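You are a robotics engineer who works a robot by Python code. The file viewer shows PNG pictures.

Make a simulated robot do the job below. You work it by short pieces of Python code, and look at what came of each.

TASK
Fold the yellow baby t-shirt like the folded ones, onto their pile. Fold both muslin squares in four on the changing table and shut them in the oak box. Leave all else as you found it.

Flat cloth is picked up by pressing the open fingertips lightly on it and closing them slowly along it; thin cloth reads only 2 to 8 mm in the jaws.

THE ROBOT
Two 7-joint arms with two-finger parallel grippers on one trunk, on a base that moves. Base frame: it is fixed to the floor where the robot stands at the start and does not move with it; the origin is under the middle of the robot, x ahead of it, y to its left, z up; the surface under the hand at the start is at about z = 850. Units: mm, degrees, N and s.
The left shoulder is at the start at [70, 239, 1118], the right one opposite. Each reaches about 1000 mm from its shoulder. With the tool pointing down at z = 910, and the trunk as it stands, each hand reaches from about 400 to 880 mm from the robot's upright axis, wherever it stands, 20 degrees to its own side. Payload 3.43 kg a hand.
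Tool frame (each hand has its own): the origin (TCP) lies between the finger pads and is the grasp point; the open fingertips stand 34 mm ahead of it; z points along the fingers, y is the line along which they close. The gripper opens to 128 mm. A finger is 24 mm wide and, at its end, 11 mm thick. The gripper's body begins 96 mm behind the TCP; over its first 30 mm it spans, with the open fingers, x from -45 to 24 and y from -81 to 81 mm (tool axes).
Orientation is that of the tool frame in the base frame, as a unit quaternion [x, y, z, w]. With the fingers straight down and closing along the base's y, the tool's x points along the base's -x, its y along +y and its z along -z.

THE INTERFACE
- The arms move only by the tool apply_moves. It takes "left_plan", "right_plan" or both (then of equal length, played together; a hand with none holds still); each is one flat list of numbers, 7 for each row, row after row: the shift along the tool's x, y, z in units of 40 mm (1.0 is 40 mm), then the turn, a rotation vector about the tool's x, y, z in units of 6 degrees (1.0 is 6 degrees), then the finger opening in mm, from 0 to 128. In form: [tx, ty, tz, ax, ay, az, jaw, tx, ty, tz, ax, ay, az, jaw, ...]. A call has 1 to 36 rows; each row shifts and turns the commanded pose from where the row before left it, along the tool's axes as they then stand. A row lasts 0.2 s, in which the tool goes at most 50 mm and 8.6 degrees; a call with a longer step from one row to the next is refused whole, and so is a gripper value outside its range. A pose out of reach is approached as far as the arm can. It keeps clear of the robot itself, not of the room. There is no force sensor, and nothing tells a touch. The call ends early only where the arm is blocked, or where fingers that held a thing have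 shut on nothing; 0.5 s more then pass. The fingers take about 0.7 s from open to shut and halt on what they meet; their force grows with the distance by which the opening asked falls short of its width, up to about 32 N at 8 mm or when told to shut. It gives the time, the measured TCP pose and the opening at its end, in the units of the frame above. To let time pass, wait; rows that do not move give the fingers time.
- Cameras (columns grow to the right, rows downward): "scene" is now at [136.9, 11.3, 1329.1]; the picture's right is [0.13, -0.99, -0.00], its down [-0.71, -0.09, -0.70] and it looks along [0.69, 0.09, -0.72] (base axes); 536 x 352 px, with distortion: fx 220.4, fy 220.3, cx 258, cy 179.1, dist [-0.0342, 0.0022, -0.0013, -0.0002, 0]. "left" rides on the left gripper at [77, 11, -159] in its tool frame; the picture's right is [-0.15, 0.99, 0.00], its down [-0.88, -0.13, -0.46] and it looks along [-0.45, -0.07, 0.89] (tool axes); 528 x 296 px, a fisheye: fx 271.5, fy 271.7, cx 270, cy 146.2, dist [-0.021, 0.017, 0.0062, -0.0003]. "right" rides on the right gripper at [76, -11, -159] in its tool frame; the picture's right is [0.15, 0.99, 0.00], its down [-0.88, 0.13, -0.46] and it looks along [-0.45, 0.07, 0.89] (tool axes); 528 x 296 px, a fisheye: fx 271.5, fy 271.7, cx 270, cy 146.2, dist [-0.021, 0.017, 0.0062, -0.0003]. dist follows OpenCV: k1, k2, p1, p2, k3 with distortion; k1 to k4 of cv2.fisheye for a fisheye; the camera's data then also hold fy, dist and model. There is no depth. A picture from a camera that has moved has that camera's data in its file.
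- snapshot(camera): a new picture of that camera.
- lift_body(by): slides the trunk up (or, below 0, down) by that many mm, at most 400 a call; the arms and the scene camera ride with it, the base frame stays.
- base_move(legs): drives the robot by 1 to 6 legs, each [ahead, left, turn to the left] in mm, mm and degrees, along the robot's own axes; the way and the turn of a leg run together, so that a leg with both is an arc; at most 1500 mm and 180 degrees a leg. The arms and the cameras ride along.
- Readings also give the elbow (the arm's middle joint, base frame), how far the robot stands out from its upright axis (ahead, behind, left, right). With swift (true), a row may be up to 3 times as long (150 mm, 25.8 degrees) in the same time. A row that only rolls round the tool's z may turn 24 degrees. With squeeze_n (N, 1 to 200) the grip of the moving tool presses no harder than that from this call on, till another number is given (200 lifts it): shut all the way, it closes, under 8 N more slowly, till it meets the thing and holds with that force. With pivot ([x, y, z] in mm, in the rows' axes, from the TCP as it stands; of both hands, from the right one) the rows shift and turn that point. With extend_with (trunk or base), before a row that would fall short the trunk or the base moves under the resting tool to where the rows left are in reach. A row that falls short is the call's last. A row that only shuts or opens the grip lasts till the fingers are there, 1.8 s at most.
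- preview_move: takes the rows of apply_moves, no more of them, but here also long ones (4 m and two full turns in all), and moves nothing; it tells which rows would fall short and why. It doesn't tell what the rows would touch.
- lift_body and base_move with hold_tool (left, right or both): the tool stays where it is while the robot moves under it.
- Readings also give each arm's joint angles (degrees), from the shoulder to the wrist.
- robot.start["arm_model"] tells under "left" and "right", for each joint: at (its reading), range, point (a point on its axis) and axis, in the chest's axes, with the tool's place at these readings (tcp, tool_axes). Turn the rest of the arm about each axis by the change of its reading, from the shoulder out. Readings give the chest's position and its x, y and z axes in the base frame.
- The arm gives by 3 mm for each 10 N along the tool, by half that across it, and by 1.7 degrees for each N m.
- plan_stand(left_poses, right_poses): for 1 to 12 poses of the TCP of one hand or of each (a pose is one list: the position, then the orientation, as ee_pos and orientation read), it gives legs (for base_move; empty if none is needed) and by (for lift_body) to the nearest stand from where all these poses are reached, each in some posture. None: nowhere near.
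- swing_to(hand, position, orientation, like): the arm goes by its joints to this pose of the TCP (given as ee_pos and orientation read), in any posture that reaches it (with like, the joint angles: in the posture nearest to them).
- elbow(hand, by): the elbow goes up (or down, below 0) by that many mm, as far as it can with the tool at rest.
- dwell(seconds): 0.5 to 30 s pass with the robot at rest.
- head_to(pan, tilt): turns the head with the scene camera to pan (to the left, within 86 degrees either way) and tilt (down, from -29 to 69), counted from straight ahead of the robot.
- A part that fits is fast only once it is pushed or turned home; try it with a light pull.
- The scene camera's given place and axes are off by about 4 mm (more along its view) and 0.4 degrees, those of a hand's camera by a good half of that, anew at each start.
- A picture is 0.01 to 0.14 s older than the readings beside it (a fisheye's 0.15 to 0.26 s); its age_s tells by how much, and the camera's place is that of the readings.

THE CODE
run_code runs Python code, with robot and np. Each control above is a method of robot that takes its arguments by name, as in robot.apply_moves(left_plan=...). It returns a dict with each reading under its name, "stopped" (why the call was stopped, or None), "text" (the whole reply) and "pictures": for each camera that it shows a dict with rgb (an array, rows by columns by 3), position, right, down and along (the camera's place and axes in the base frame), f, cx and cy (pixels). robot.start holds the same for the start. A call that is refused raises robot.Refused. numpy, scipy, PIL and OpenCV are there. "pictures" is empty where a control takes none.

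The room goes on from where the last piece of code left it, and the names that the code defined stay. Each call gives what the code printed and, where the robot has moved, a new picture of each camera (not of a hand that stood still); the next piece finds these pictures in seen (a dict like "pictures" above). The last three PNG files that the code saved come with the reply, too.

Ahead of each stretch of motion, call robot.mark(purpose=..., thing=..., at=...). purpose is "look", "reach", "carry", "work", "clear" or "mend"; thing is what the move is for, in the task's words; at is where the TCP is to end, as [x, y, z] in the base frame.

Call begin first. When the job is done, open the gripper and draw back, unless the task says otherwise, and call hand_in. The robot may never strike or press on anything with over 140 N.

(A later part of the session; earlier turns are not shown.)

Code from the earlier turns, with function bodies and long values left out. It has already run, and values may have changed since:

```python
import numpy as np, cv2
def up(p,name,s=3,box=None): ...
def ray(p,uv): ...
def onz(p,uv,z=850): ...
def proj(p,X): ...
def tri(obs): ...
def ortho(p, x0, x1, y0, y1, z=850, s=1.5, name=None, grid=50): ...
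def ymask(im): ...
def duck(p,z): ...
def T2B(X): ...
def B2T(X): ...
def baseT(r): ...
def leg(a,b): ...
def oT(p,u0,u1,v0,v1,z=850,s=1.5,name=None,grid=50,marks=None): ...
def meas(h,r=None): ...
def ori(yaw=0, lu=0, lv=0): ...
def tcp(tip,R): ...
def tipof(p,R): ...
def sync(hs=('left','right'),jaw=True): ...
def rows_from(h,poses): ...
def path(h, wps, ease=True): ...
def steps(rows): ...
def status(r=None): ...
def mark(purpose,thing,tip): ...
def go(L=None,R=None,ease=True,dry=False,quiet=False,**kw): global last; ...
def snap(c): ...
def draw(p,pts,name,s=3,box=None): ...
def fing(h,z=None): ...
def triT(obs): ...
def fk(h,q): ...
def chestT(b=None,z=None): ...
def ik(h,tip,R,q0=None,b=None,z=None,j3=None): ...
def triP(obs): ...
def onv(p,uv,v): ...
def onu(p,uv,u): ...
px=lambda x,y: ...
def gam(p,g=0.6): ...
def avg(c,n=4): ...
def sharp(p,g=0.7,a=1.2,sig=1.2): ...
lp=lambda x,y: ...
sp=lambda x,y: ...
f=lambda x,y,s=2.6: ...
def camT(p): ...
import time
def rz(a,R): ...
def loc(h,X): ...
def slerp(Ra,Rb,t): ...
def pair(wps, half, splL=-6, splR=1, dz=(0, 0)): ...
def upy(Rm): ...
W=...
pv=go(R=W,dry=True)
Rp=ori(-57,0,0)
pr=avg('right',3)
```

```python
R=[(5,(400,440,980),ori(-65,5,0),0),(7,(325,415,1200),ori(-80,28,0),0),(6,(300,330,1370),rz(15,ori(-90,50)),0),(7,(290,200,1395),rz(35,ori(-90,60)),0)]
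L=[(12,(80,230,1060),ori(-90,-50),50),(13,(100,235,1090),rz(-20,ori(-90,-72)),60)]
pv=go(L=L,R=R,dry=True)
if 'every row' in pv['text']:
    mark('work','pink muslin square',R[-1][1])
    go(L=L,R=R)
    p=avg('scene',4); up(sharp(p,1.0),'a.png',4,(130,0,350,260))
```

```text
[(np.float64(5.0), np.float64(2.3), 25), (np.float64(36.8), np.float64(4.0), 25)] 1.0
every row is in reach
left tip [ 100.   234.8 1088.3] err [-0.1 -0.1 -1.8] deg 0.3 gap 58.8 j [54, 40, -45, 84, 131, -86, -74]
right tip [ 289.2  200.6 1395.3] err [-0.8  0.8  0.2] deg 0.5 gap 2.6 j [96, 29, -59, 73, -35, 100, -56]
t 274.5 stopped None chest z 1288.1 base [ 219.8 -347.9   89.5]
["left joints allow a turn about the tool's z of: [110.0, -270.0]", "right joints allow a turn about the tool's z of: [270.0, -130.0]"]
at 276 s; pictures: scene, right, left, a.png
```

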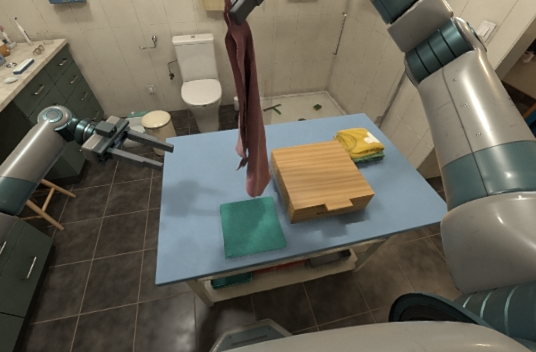

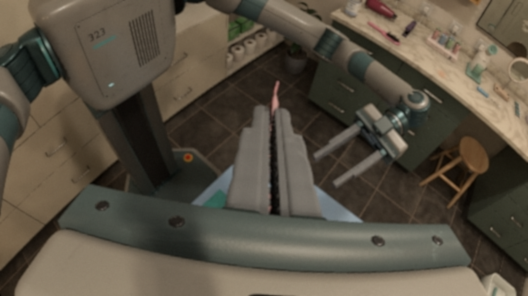

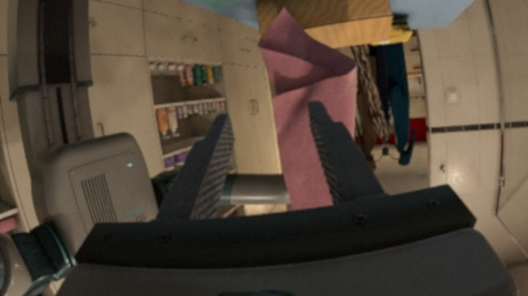

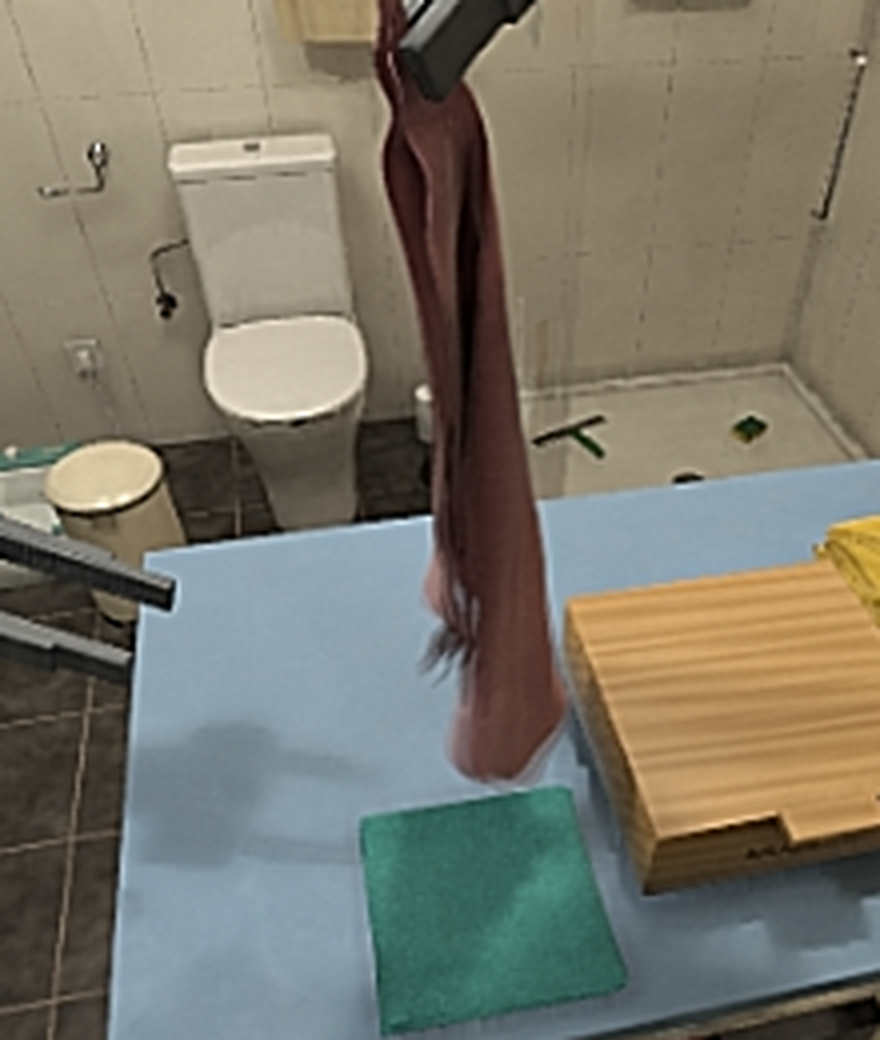

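```python
time.sleep(2)
p=avg('scene',4); pl=avg('left',4)
up(sharp(p,0.7),'a.png',6,(200,0,300,210))
up(sharp(pl,0.8),'b.png',4,(220,0,400,220))
```

```text
at 278 s; pictures: a.png, b.png
```

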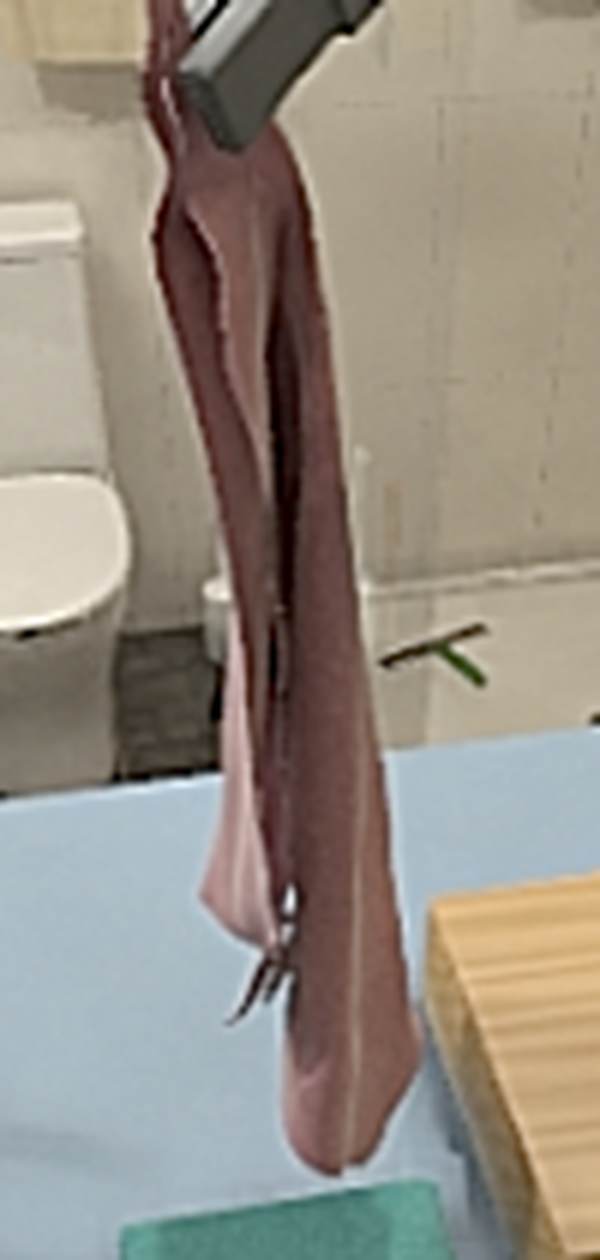

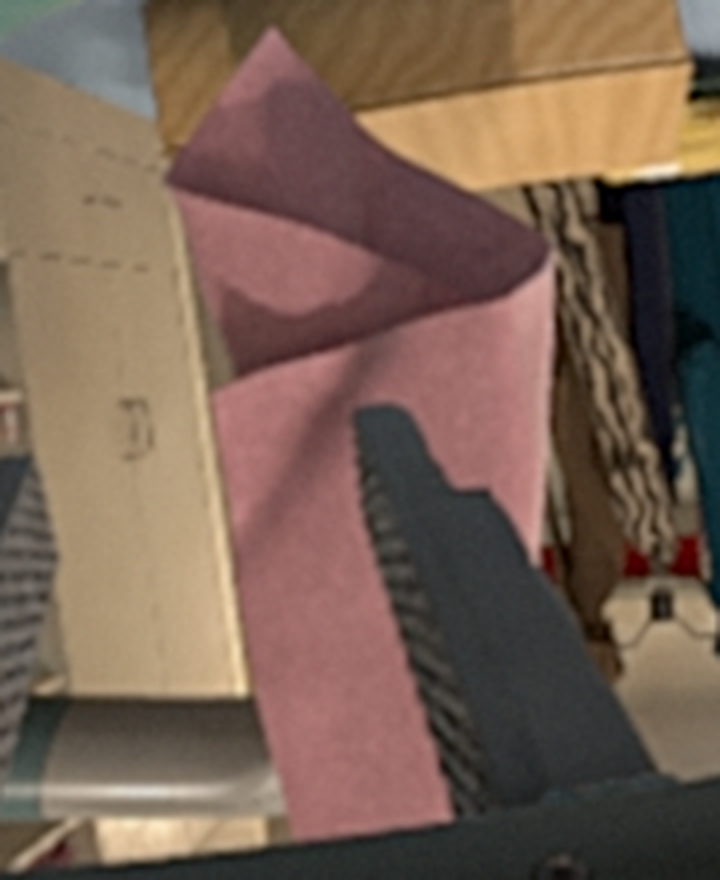

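```python
p=avg('scene',6); pl=avg('left',6)
up(sharp(p,0.7),'a.png',16,(225,125,280,200))
up(sharp(pl,0.8),'b.png',8,(250,30,370,150))
for a,b in [((237.5,170),(273.3,99)),((244,166.5),(273.3,99)),((233,149.5),(357.5,62)),((257,195.5),(288,7))]:
    print(triP([(p,a),(pl,b)]))
```

```text
(array([ 274.8,  170.5, 1069.3]), [array([-0.,  0.]), array([0., 0.])])
(array([ 290.9,  168.5, 1072.9]), [array([-0.3,  2.2]), array([3.1, 2.1])])
(array([ 278.3,  294.5, 1031.8]), [array([-0. , -0.7]), array([-1.2, -1.1])])
(array([333.1, 192.8, 914.6]), [array([ 0.3, -1.2]), array([-2.1, -1.1])])
at 278 s; pictures: a.png, b.png
```

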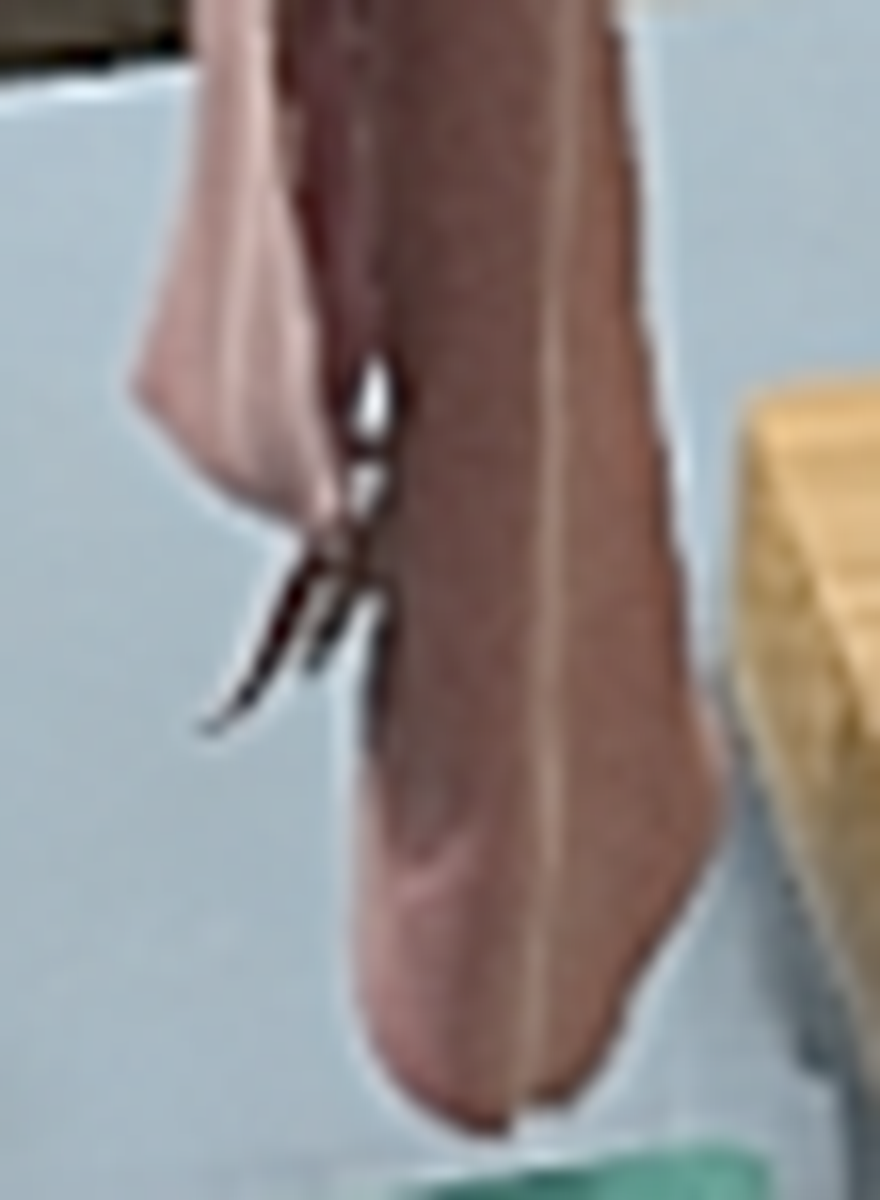

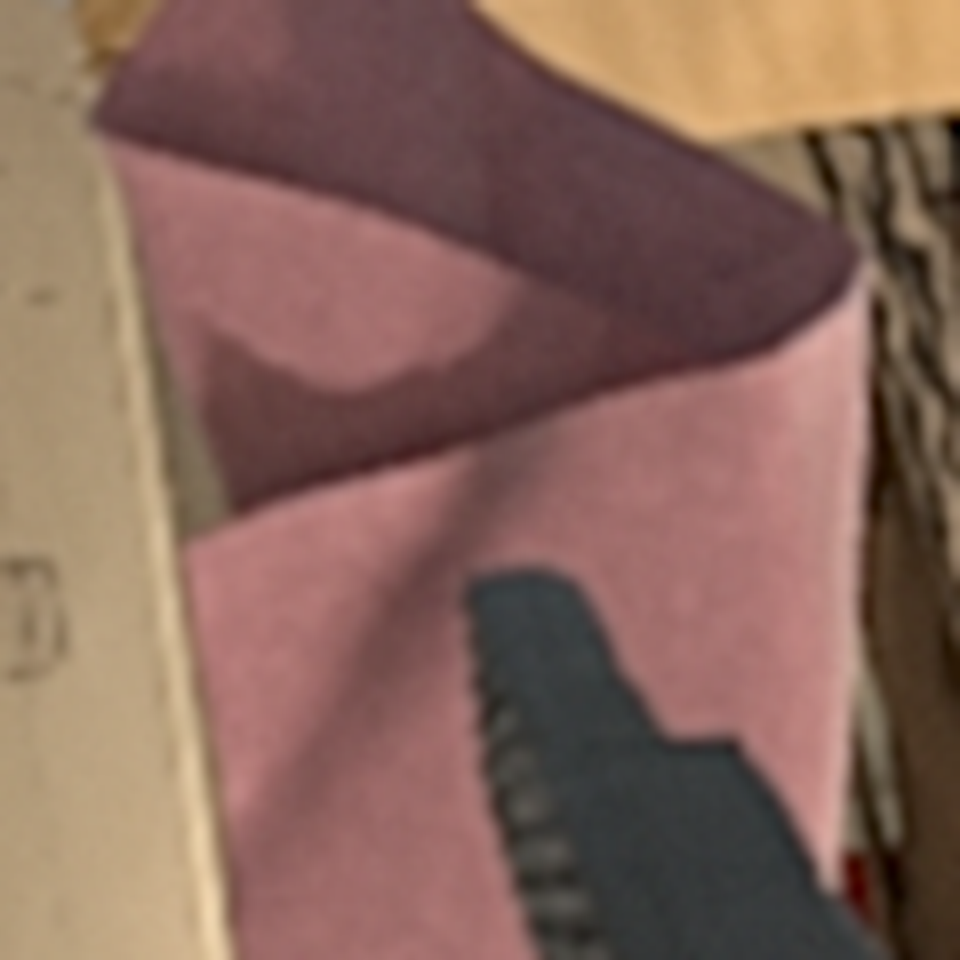

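```python
R=[(12,(290,205,1395),rz(-20,ori(-90,60)),0)]
L=[(12,(178,180,1098),rz(15,ori(-90,-72)),40)]
pv=go(L=L,R=R,dry=True)
if 'every row' in pv['text']:
    mark('reach','pink muslin square',L[-1][1])
    go(L=L,R=R)
    time.sleep(2.2)
    p=avg('scene',4); pl=avg('left',4)
    up(sharp(p,0.7),'a.png',9,(180,100,290,210))
    up(sharp(pl,0.8),'b.png',4.5,(190,0,390,220))
```

```text
[(np.float64(11.3), np.float64(2.9), 12), (np.float64(2.2), np.float64(4.6), 12)] 1.0
every row is in reach
left tip [ 177.7  180.5 1096.1] err [-0.3  0.5 -1.9] deg 0.1 gap 38.9 j [45, 55, -52, 128, 92, -34, -22]
right tip [ 289.9  206.1 1395.6] err [-0.   1.3  0.6] deg 0.3 gap 3.0 j [106, 52, -69, 115, -65, 55, 0]
t 281.1 stopped None chest z 1288.7 base [ 219.8 -347.9   89.5]
["left joints allow a turn about the tool's z of: [150.0, -190.0]", "right joints allow a turn about the tool's z of: [240.0, -180.0]"]
at 282 s; pictures: scene, right, left, a.png, b.png
```

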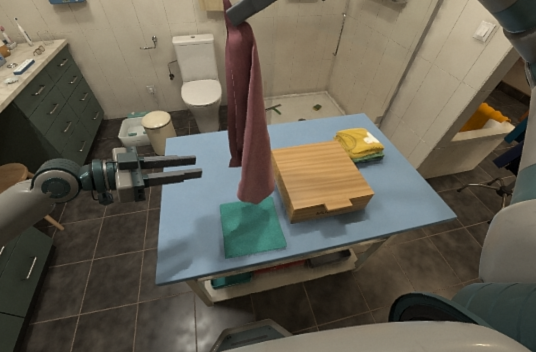

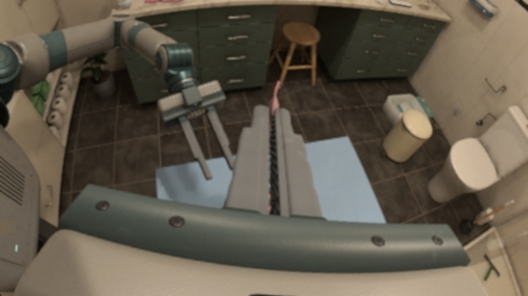

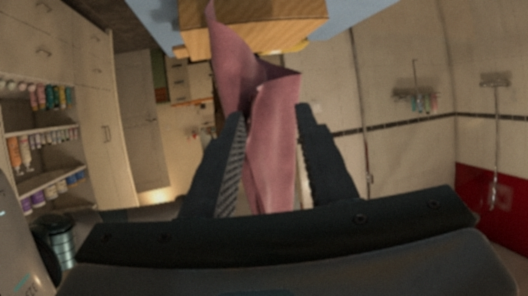

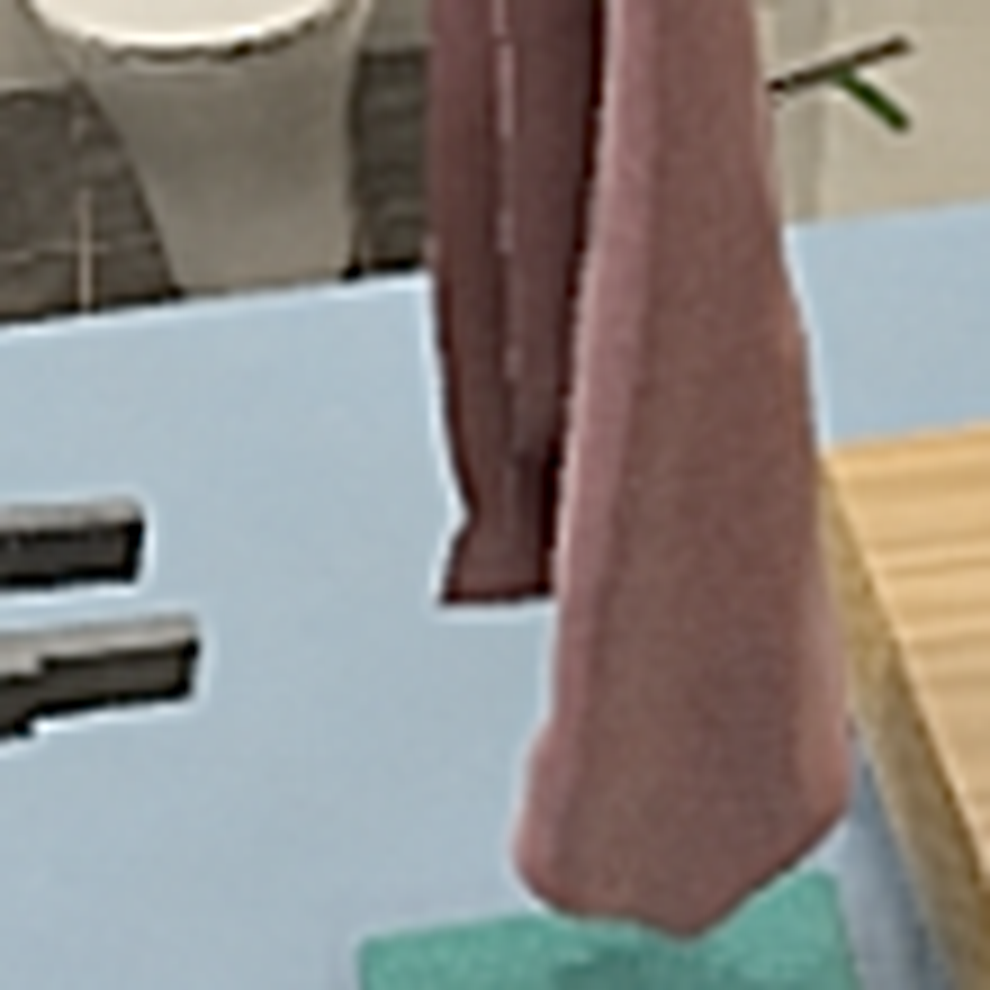

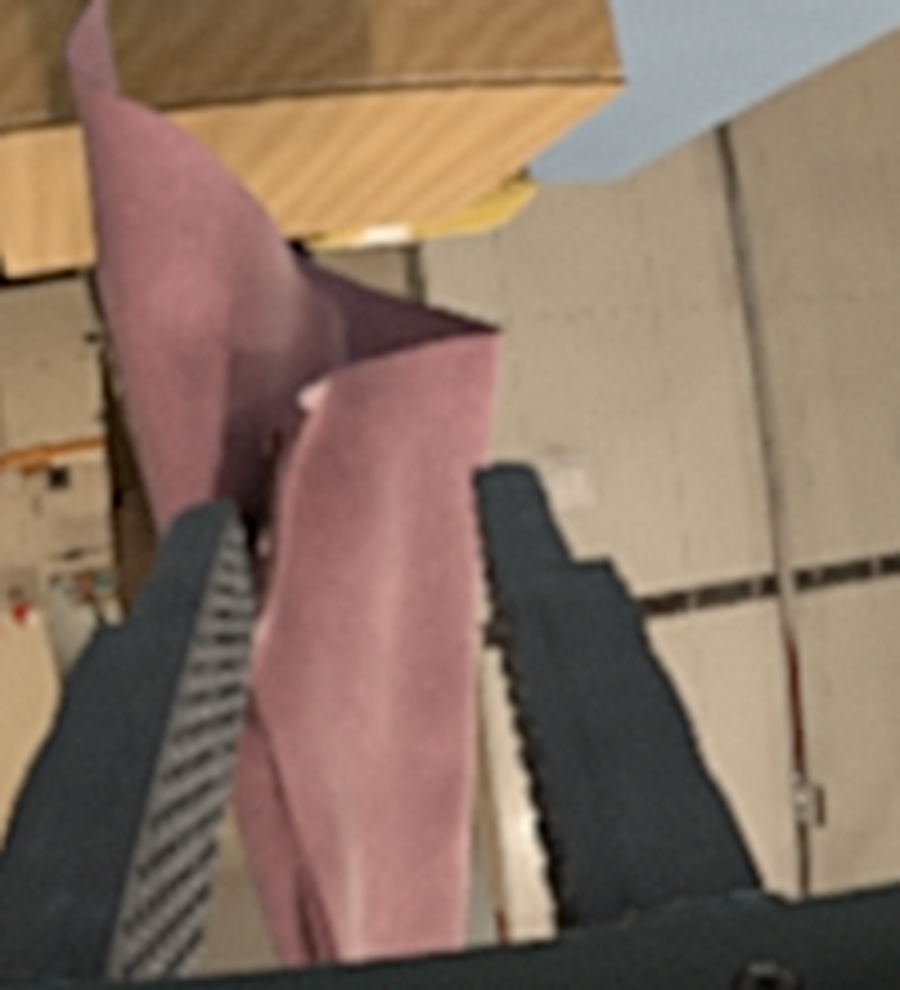

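```python
time.sleep(2)
p=avg('scene',6); pl=avg('left',6)
up(sharp(p,0.55),'a.png',18,(215,125,265,180))
up(sharp(pl,0.7),'b.png',11,(235,60,315,160))
up(sharp(p,0.6),'c.png',6,(205,0,285,180))
for a,b in [((228.5,166.5),(261.5,84)),((228.5,166.5),(257,88)),((236,167),(257,88))]:
    print(triP([(p,a),(pl,b)]))
```

```text
(array([ 254.4,  193. , 1061.8]), [array([0.1, 0.5]), array([1.1, 0.7])])
(array([ 254.3,  188.2, 1065.8]), [array([0.2, 0.7]), array([1.6, 1.1])])
(array([ 273.6,  189.4, 1062.5]), [array([-0.1, -0.4]), array([-0.7, -0.5])])
at 282 s; pictures: a.png, b.png, c.png
```

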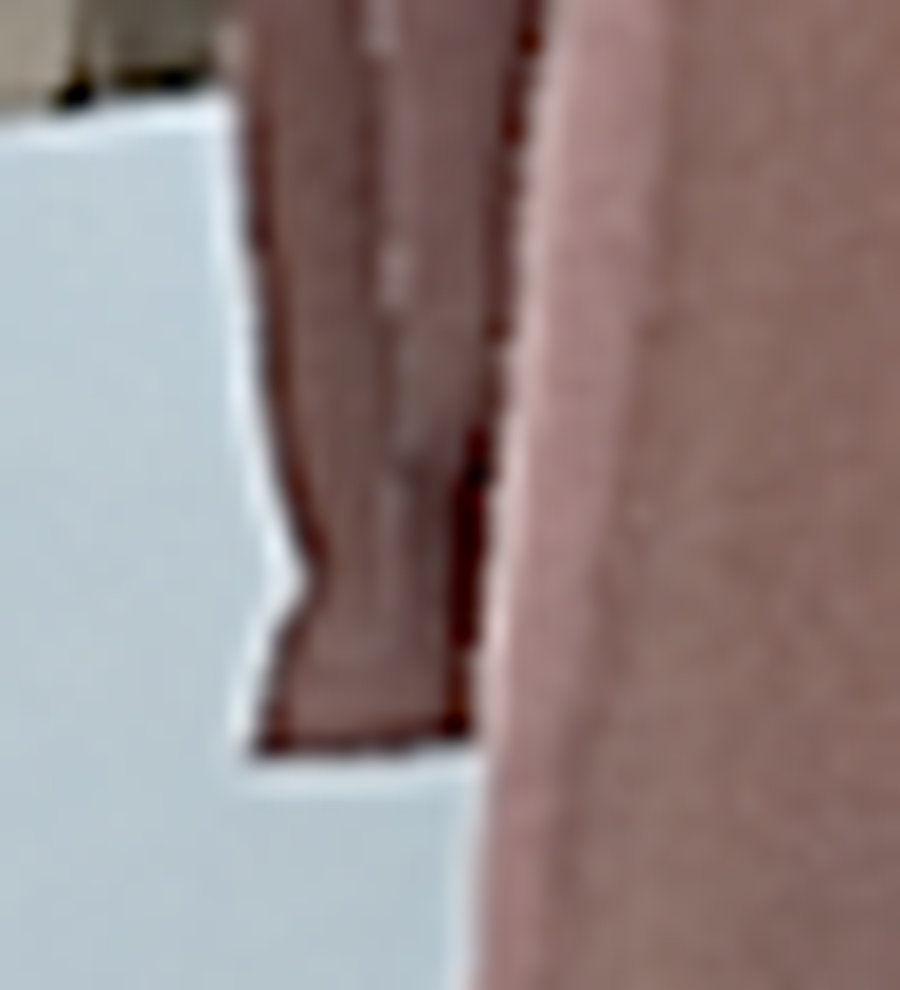

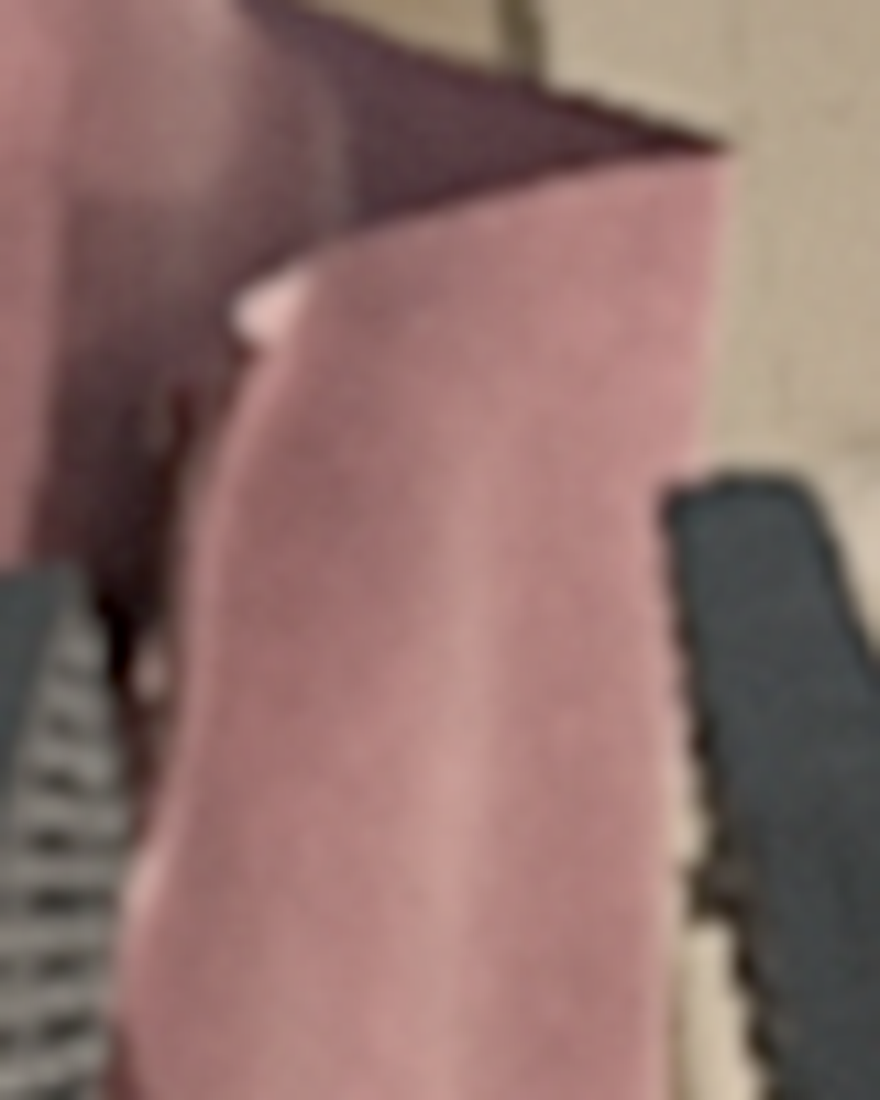

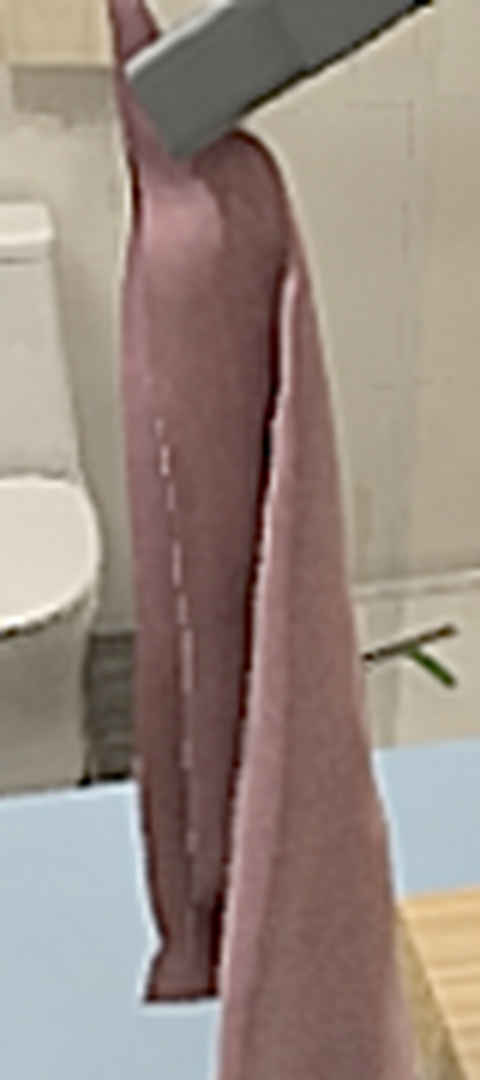

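```python
B=np.array([254,193,0.]); a=np.radians(20); f=np.array([np.cos(a),np.sin(a),0]); m=np.array([-np.sin(a),np.cos(a),0])
RB=rz(20,ori(-90,-72))
def bp(lat,d): return B+lat*m+d*f+[0,0,1066+(28-d)*0.325]
L=[(4,bp(9,-25),RB,30),(4,bp(9,12),None,30),(4,bp(33,13),None,30)]
mark('reach','pink muslin square',bp(33,28))
go(L=L)
p=avg('scene',4); pl=avg('left',4)
up(sharp(p,0.55),'a.png',14,(195,120,265,185))
up(sharp(pl,0.6),'b.png',7,(200,50,330,190))
```

```text
left tip [ 255.7  228.5 1069. ] err [ 0.7  0.1 -1.9] deg 0.2 gap 30.0 j [46, 41, -55, 122, 68, -36, -5]
right tip [ 290.   205.4 1395.7] err [0.1 0.6 0.7] deg 0.3 gap 3.0 j [106, 52, -69, 115, -65, 54, 0]
t 285.2 stopped None chest z 1288.7 base [ 219.8 -347.9   89.5]
["left joints allow a turn about the tool's z of: [330.0, -210.0]"]
at 287 s; pictures: scene, left, a.png, b.png
```

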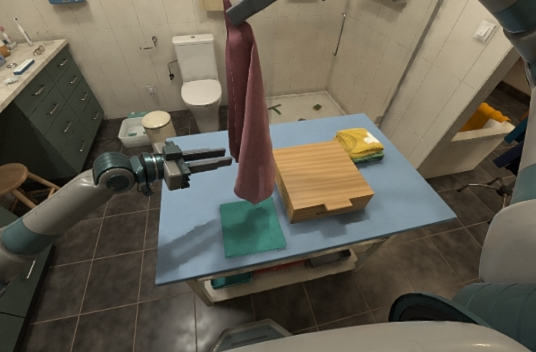

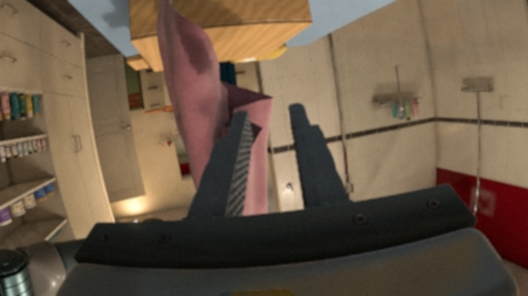

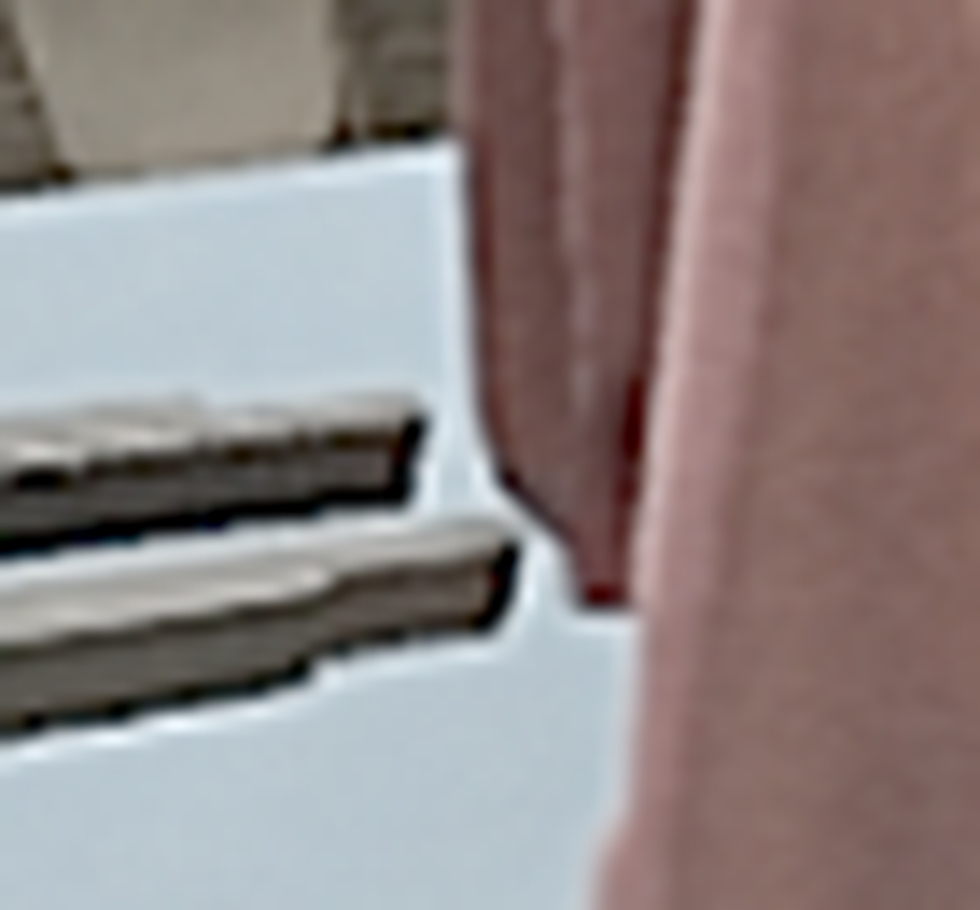

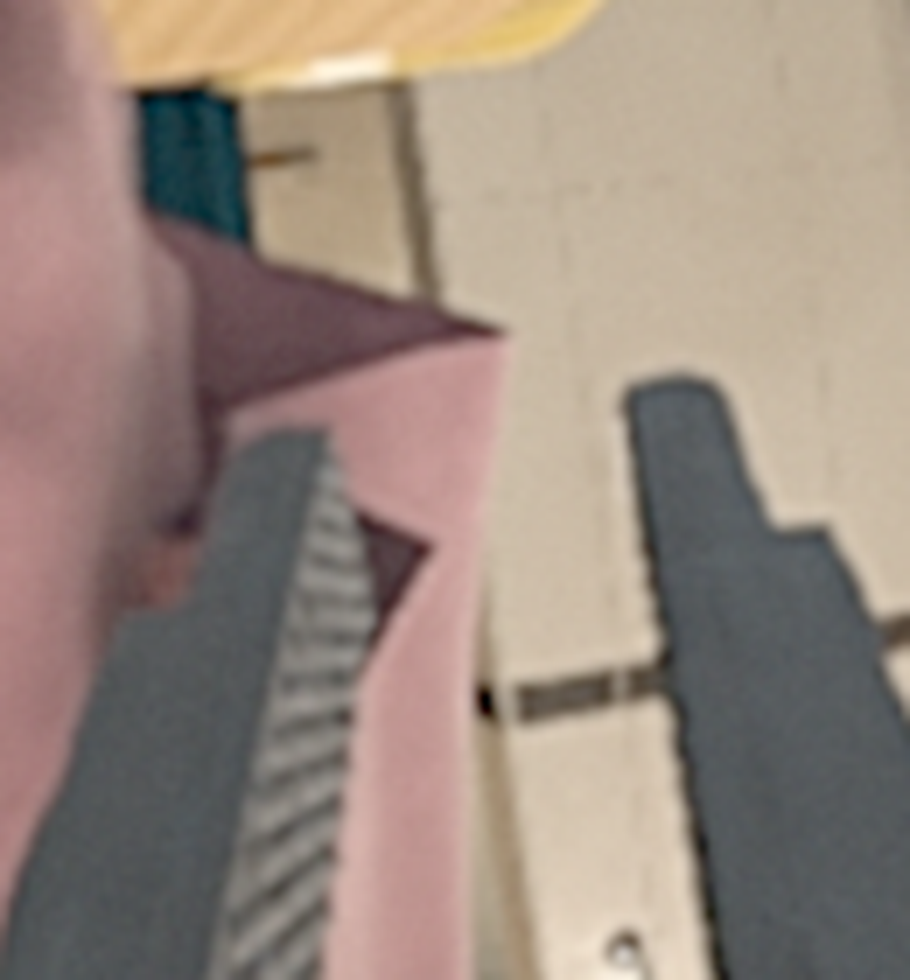

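```python
time.sleep(2.4)
p=avg('scene',6); pl=avg('left',6)
up(sharp(p,0.55),'a.png',14,(195,120,265,185))
up(sharp(pl,0.6),'b.png',7,(200,50,330,190))
q=camT(pl); d=ray(q,[(261.7,128)])[0]
P=np.array([q['position']+d*t for t in np.arange(180,250,10)])
print(np.c_[P.round(0),proj(camT(p),P).round(1)])
print(fing('left').round(0))
draw(sharp(p,0.55),np.vstack([P,fing('left')]),'c.png',14,(195,120,265,185))
```

```text
[[ 231.   214.  1071.   218.4  160.5]
 [ 240.   217.  1072.   221.8  159.1]
 [ 250.   219.  1072.   225.2  157.7]
 [ 260.   222.  1073.   228.6  156.3]
 [ 269.   224.  1074.   232.   154.9]
 [ 279.   227.  1075.   235.3  153.5]
 [ 289.   229.  1076.   238.6  152.2]]
[[ 268.  205. 1080.]
 [ 264.  216. 1080.]
 [ 254.  244. 1080.]
 [ 250.  254. 1080.]
 [ 261.  203. 1058.]
 [ 257.  213. 1058.]
 [ 247.  241. 1058.]
 [ 243.  252. 1057.]]
at 287 s; pictures: a.png, b.png, c.png
```

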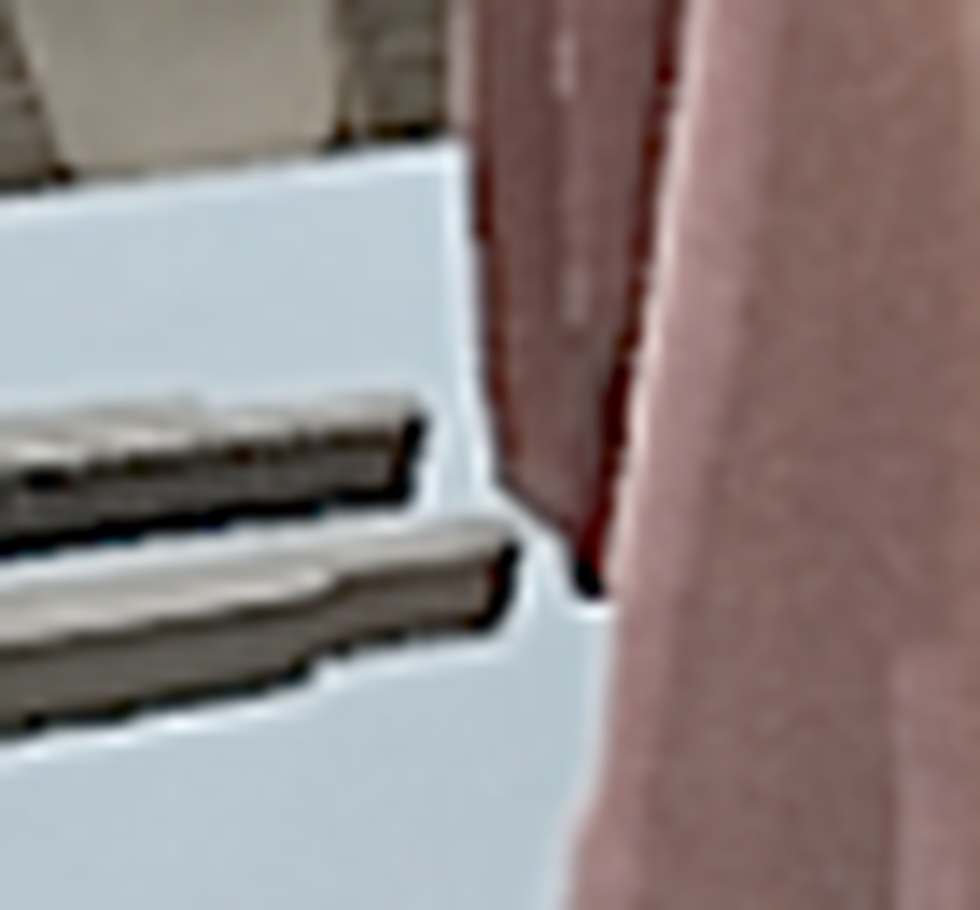

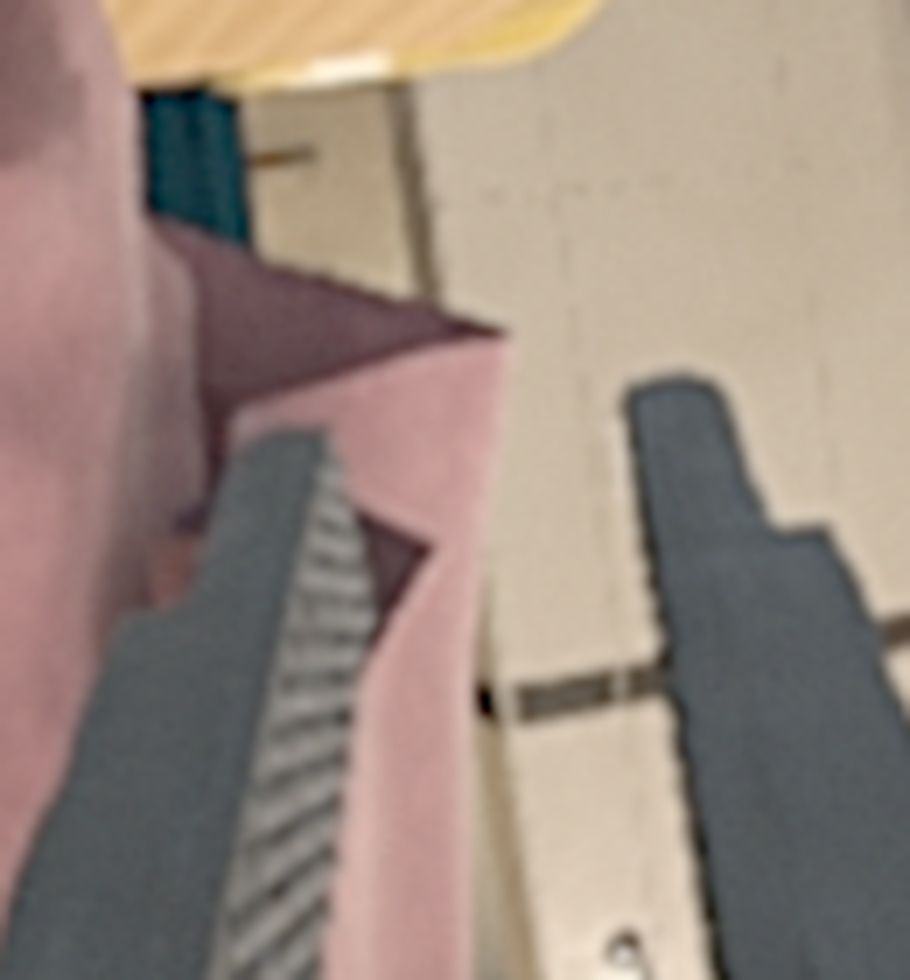

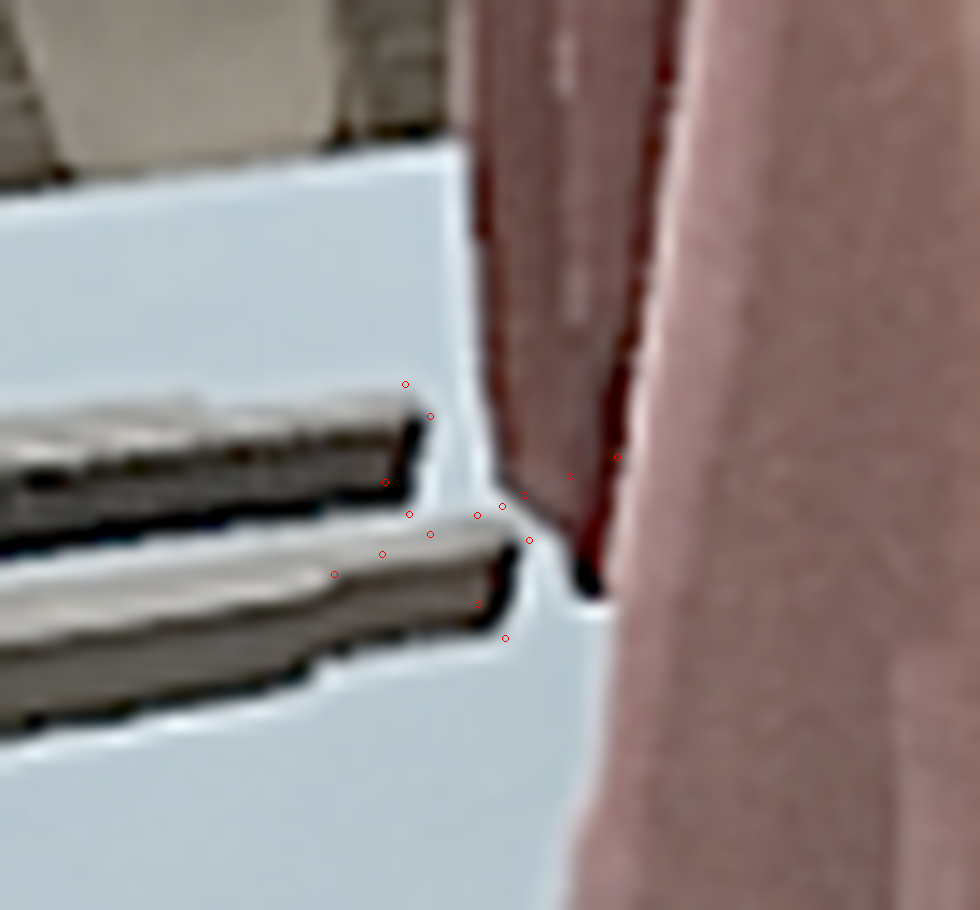

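```python
def lp(ang,piv,z,jaw):
    a=np.radians(ang); m=np.array([-np.sin(a),np.cos(a)]); c=np.array(piv)+m*jaw/2
    return (c[0],c[1],z),rz(ang,ori(-90,-72)),jaw
L=[(4,*lp(-4,(261,214),1073,28)),(4,*lp(-28,(261,213),1075,25)),(4,*lp(-50,(262,211),1076,22)),(4,*lp(-50,(270,197),1072,19))]
print(ik('left',L[-1][1],L[-1][2]))
pv=go(L=L,dry=True)
if 'every row' in pv['text']:
    mark('reach','pink muslin square',L[-1][1])
    go(L=L)
    p=avg('scene',4); pl=avg('left',4)
    up(sharp(p,0.55),'a.png',14,(195,120,265,185))
    up(sharp(pl,0.6),'b.png',7,(200,50,330,190))
```

```text
([64, 11, -55, 58, 127, -105, -85], 0.0, [-69.0, 116.0, 1123.0])
[(np.float64(5.7), np.float64(6.0), 16)] 1.0
every row is in reach
left tip [ 277.2  203.1 1069.9] err [-0.1  0.1 -2.3] deg 0.4 gap 17.8 j [65, 13, -59, 60, 130, -103, -86]
right tip [ 290.9  205.5 1395.7] err [1.  0.6 0.6] deg 0.4 gap 3.0 j [106, 52, -69, 116, -65, 54, 0]
t 291.1 stopped None chest z 1288.5 base [ 219.8 -347.9   89.5]
["left joints allow a turn about the tool's z of: [90.0, -270.0]"]
at 291 s; pictures: scene, left, a.png, b.png
```

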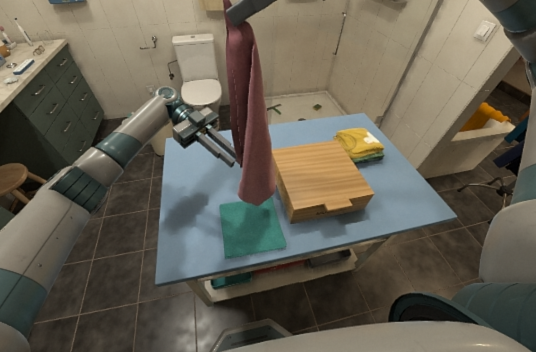

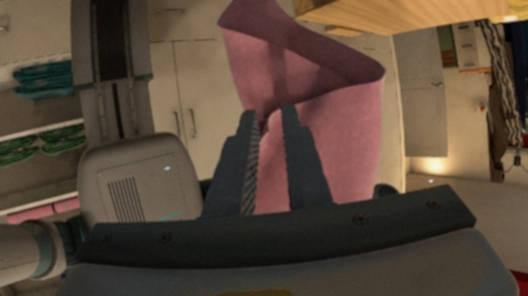

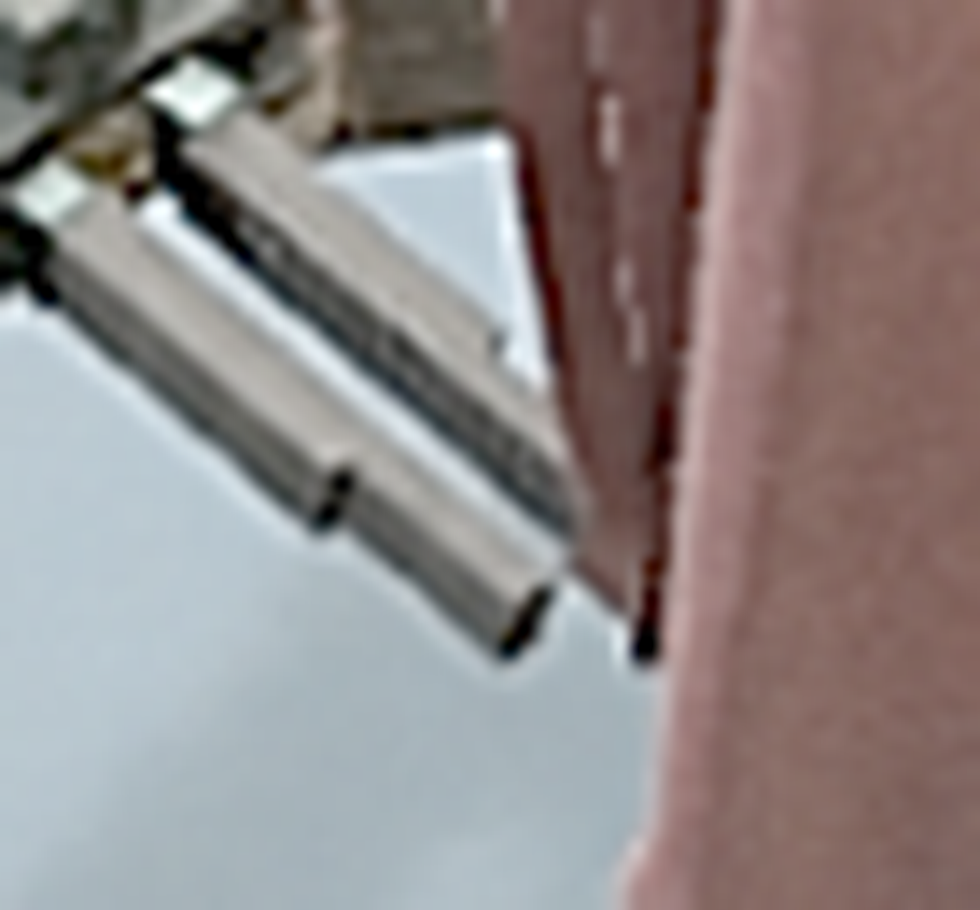

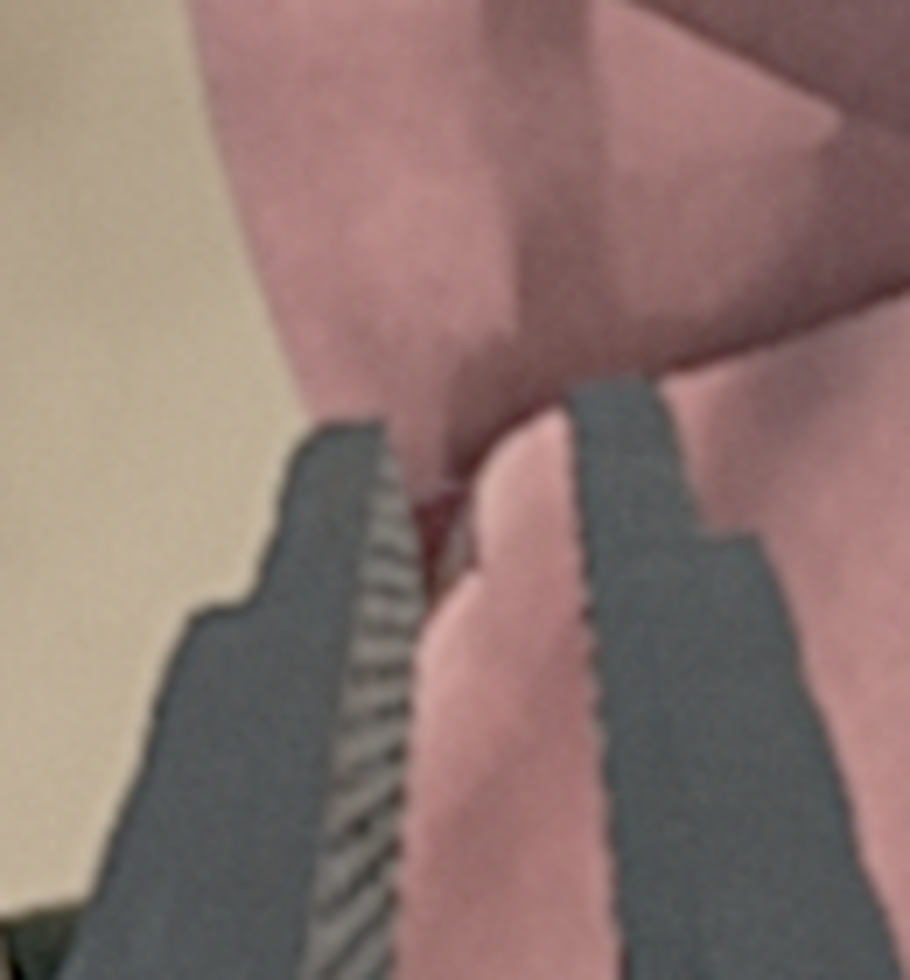

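```python
time.sleep(2)
p=avg('scene',6); pl=avg('left',6)
draw(sharp(p,0.55),fing('left'),'a.png',22,(215,140,255,178))
draw(sharp(pl,0.6),fing('left'),'b.png',12,(235,85,310,170))
X,e=triP([(p,(235.3,160.3)),(pl,(268.5,131.5))]); print(X,e)
P_,R_=meas('left'); print(R_.inv().apply(X-tipof(P_,R_)).round(1))
X,e=triP([(p,(240.5,166.5)),(pl,(269,116))]); print(X,e,R_.inv().apply(X-tipof(P_,R_)).round(1))
```

```text
[ 276.1  200.  1077.4] [array([ 0.2, -0.4]), array([-1.2, -0.7])]
[-7.7 -2.9 -0.7]
[ 287.7  186.6 1066. ] [array([ 0.4, -0.7]), array([-2.2, -1.1])] [-2.2 -2.6 19.7]
at 291 s; pictures: a.png, b.png
```

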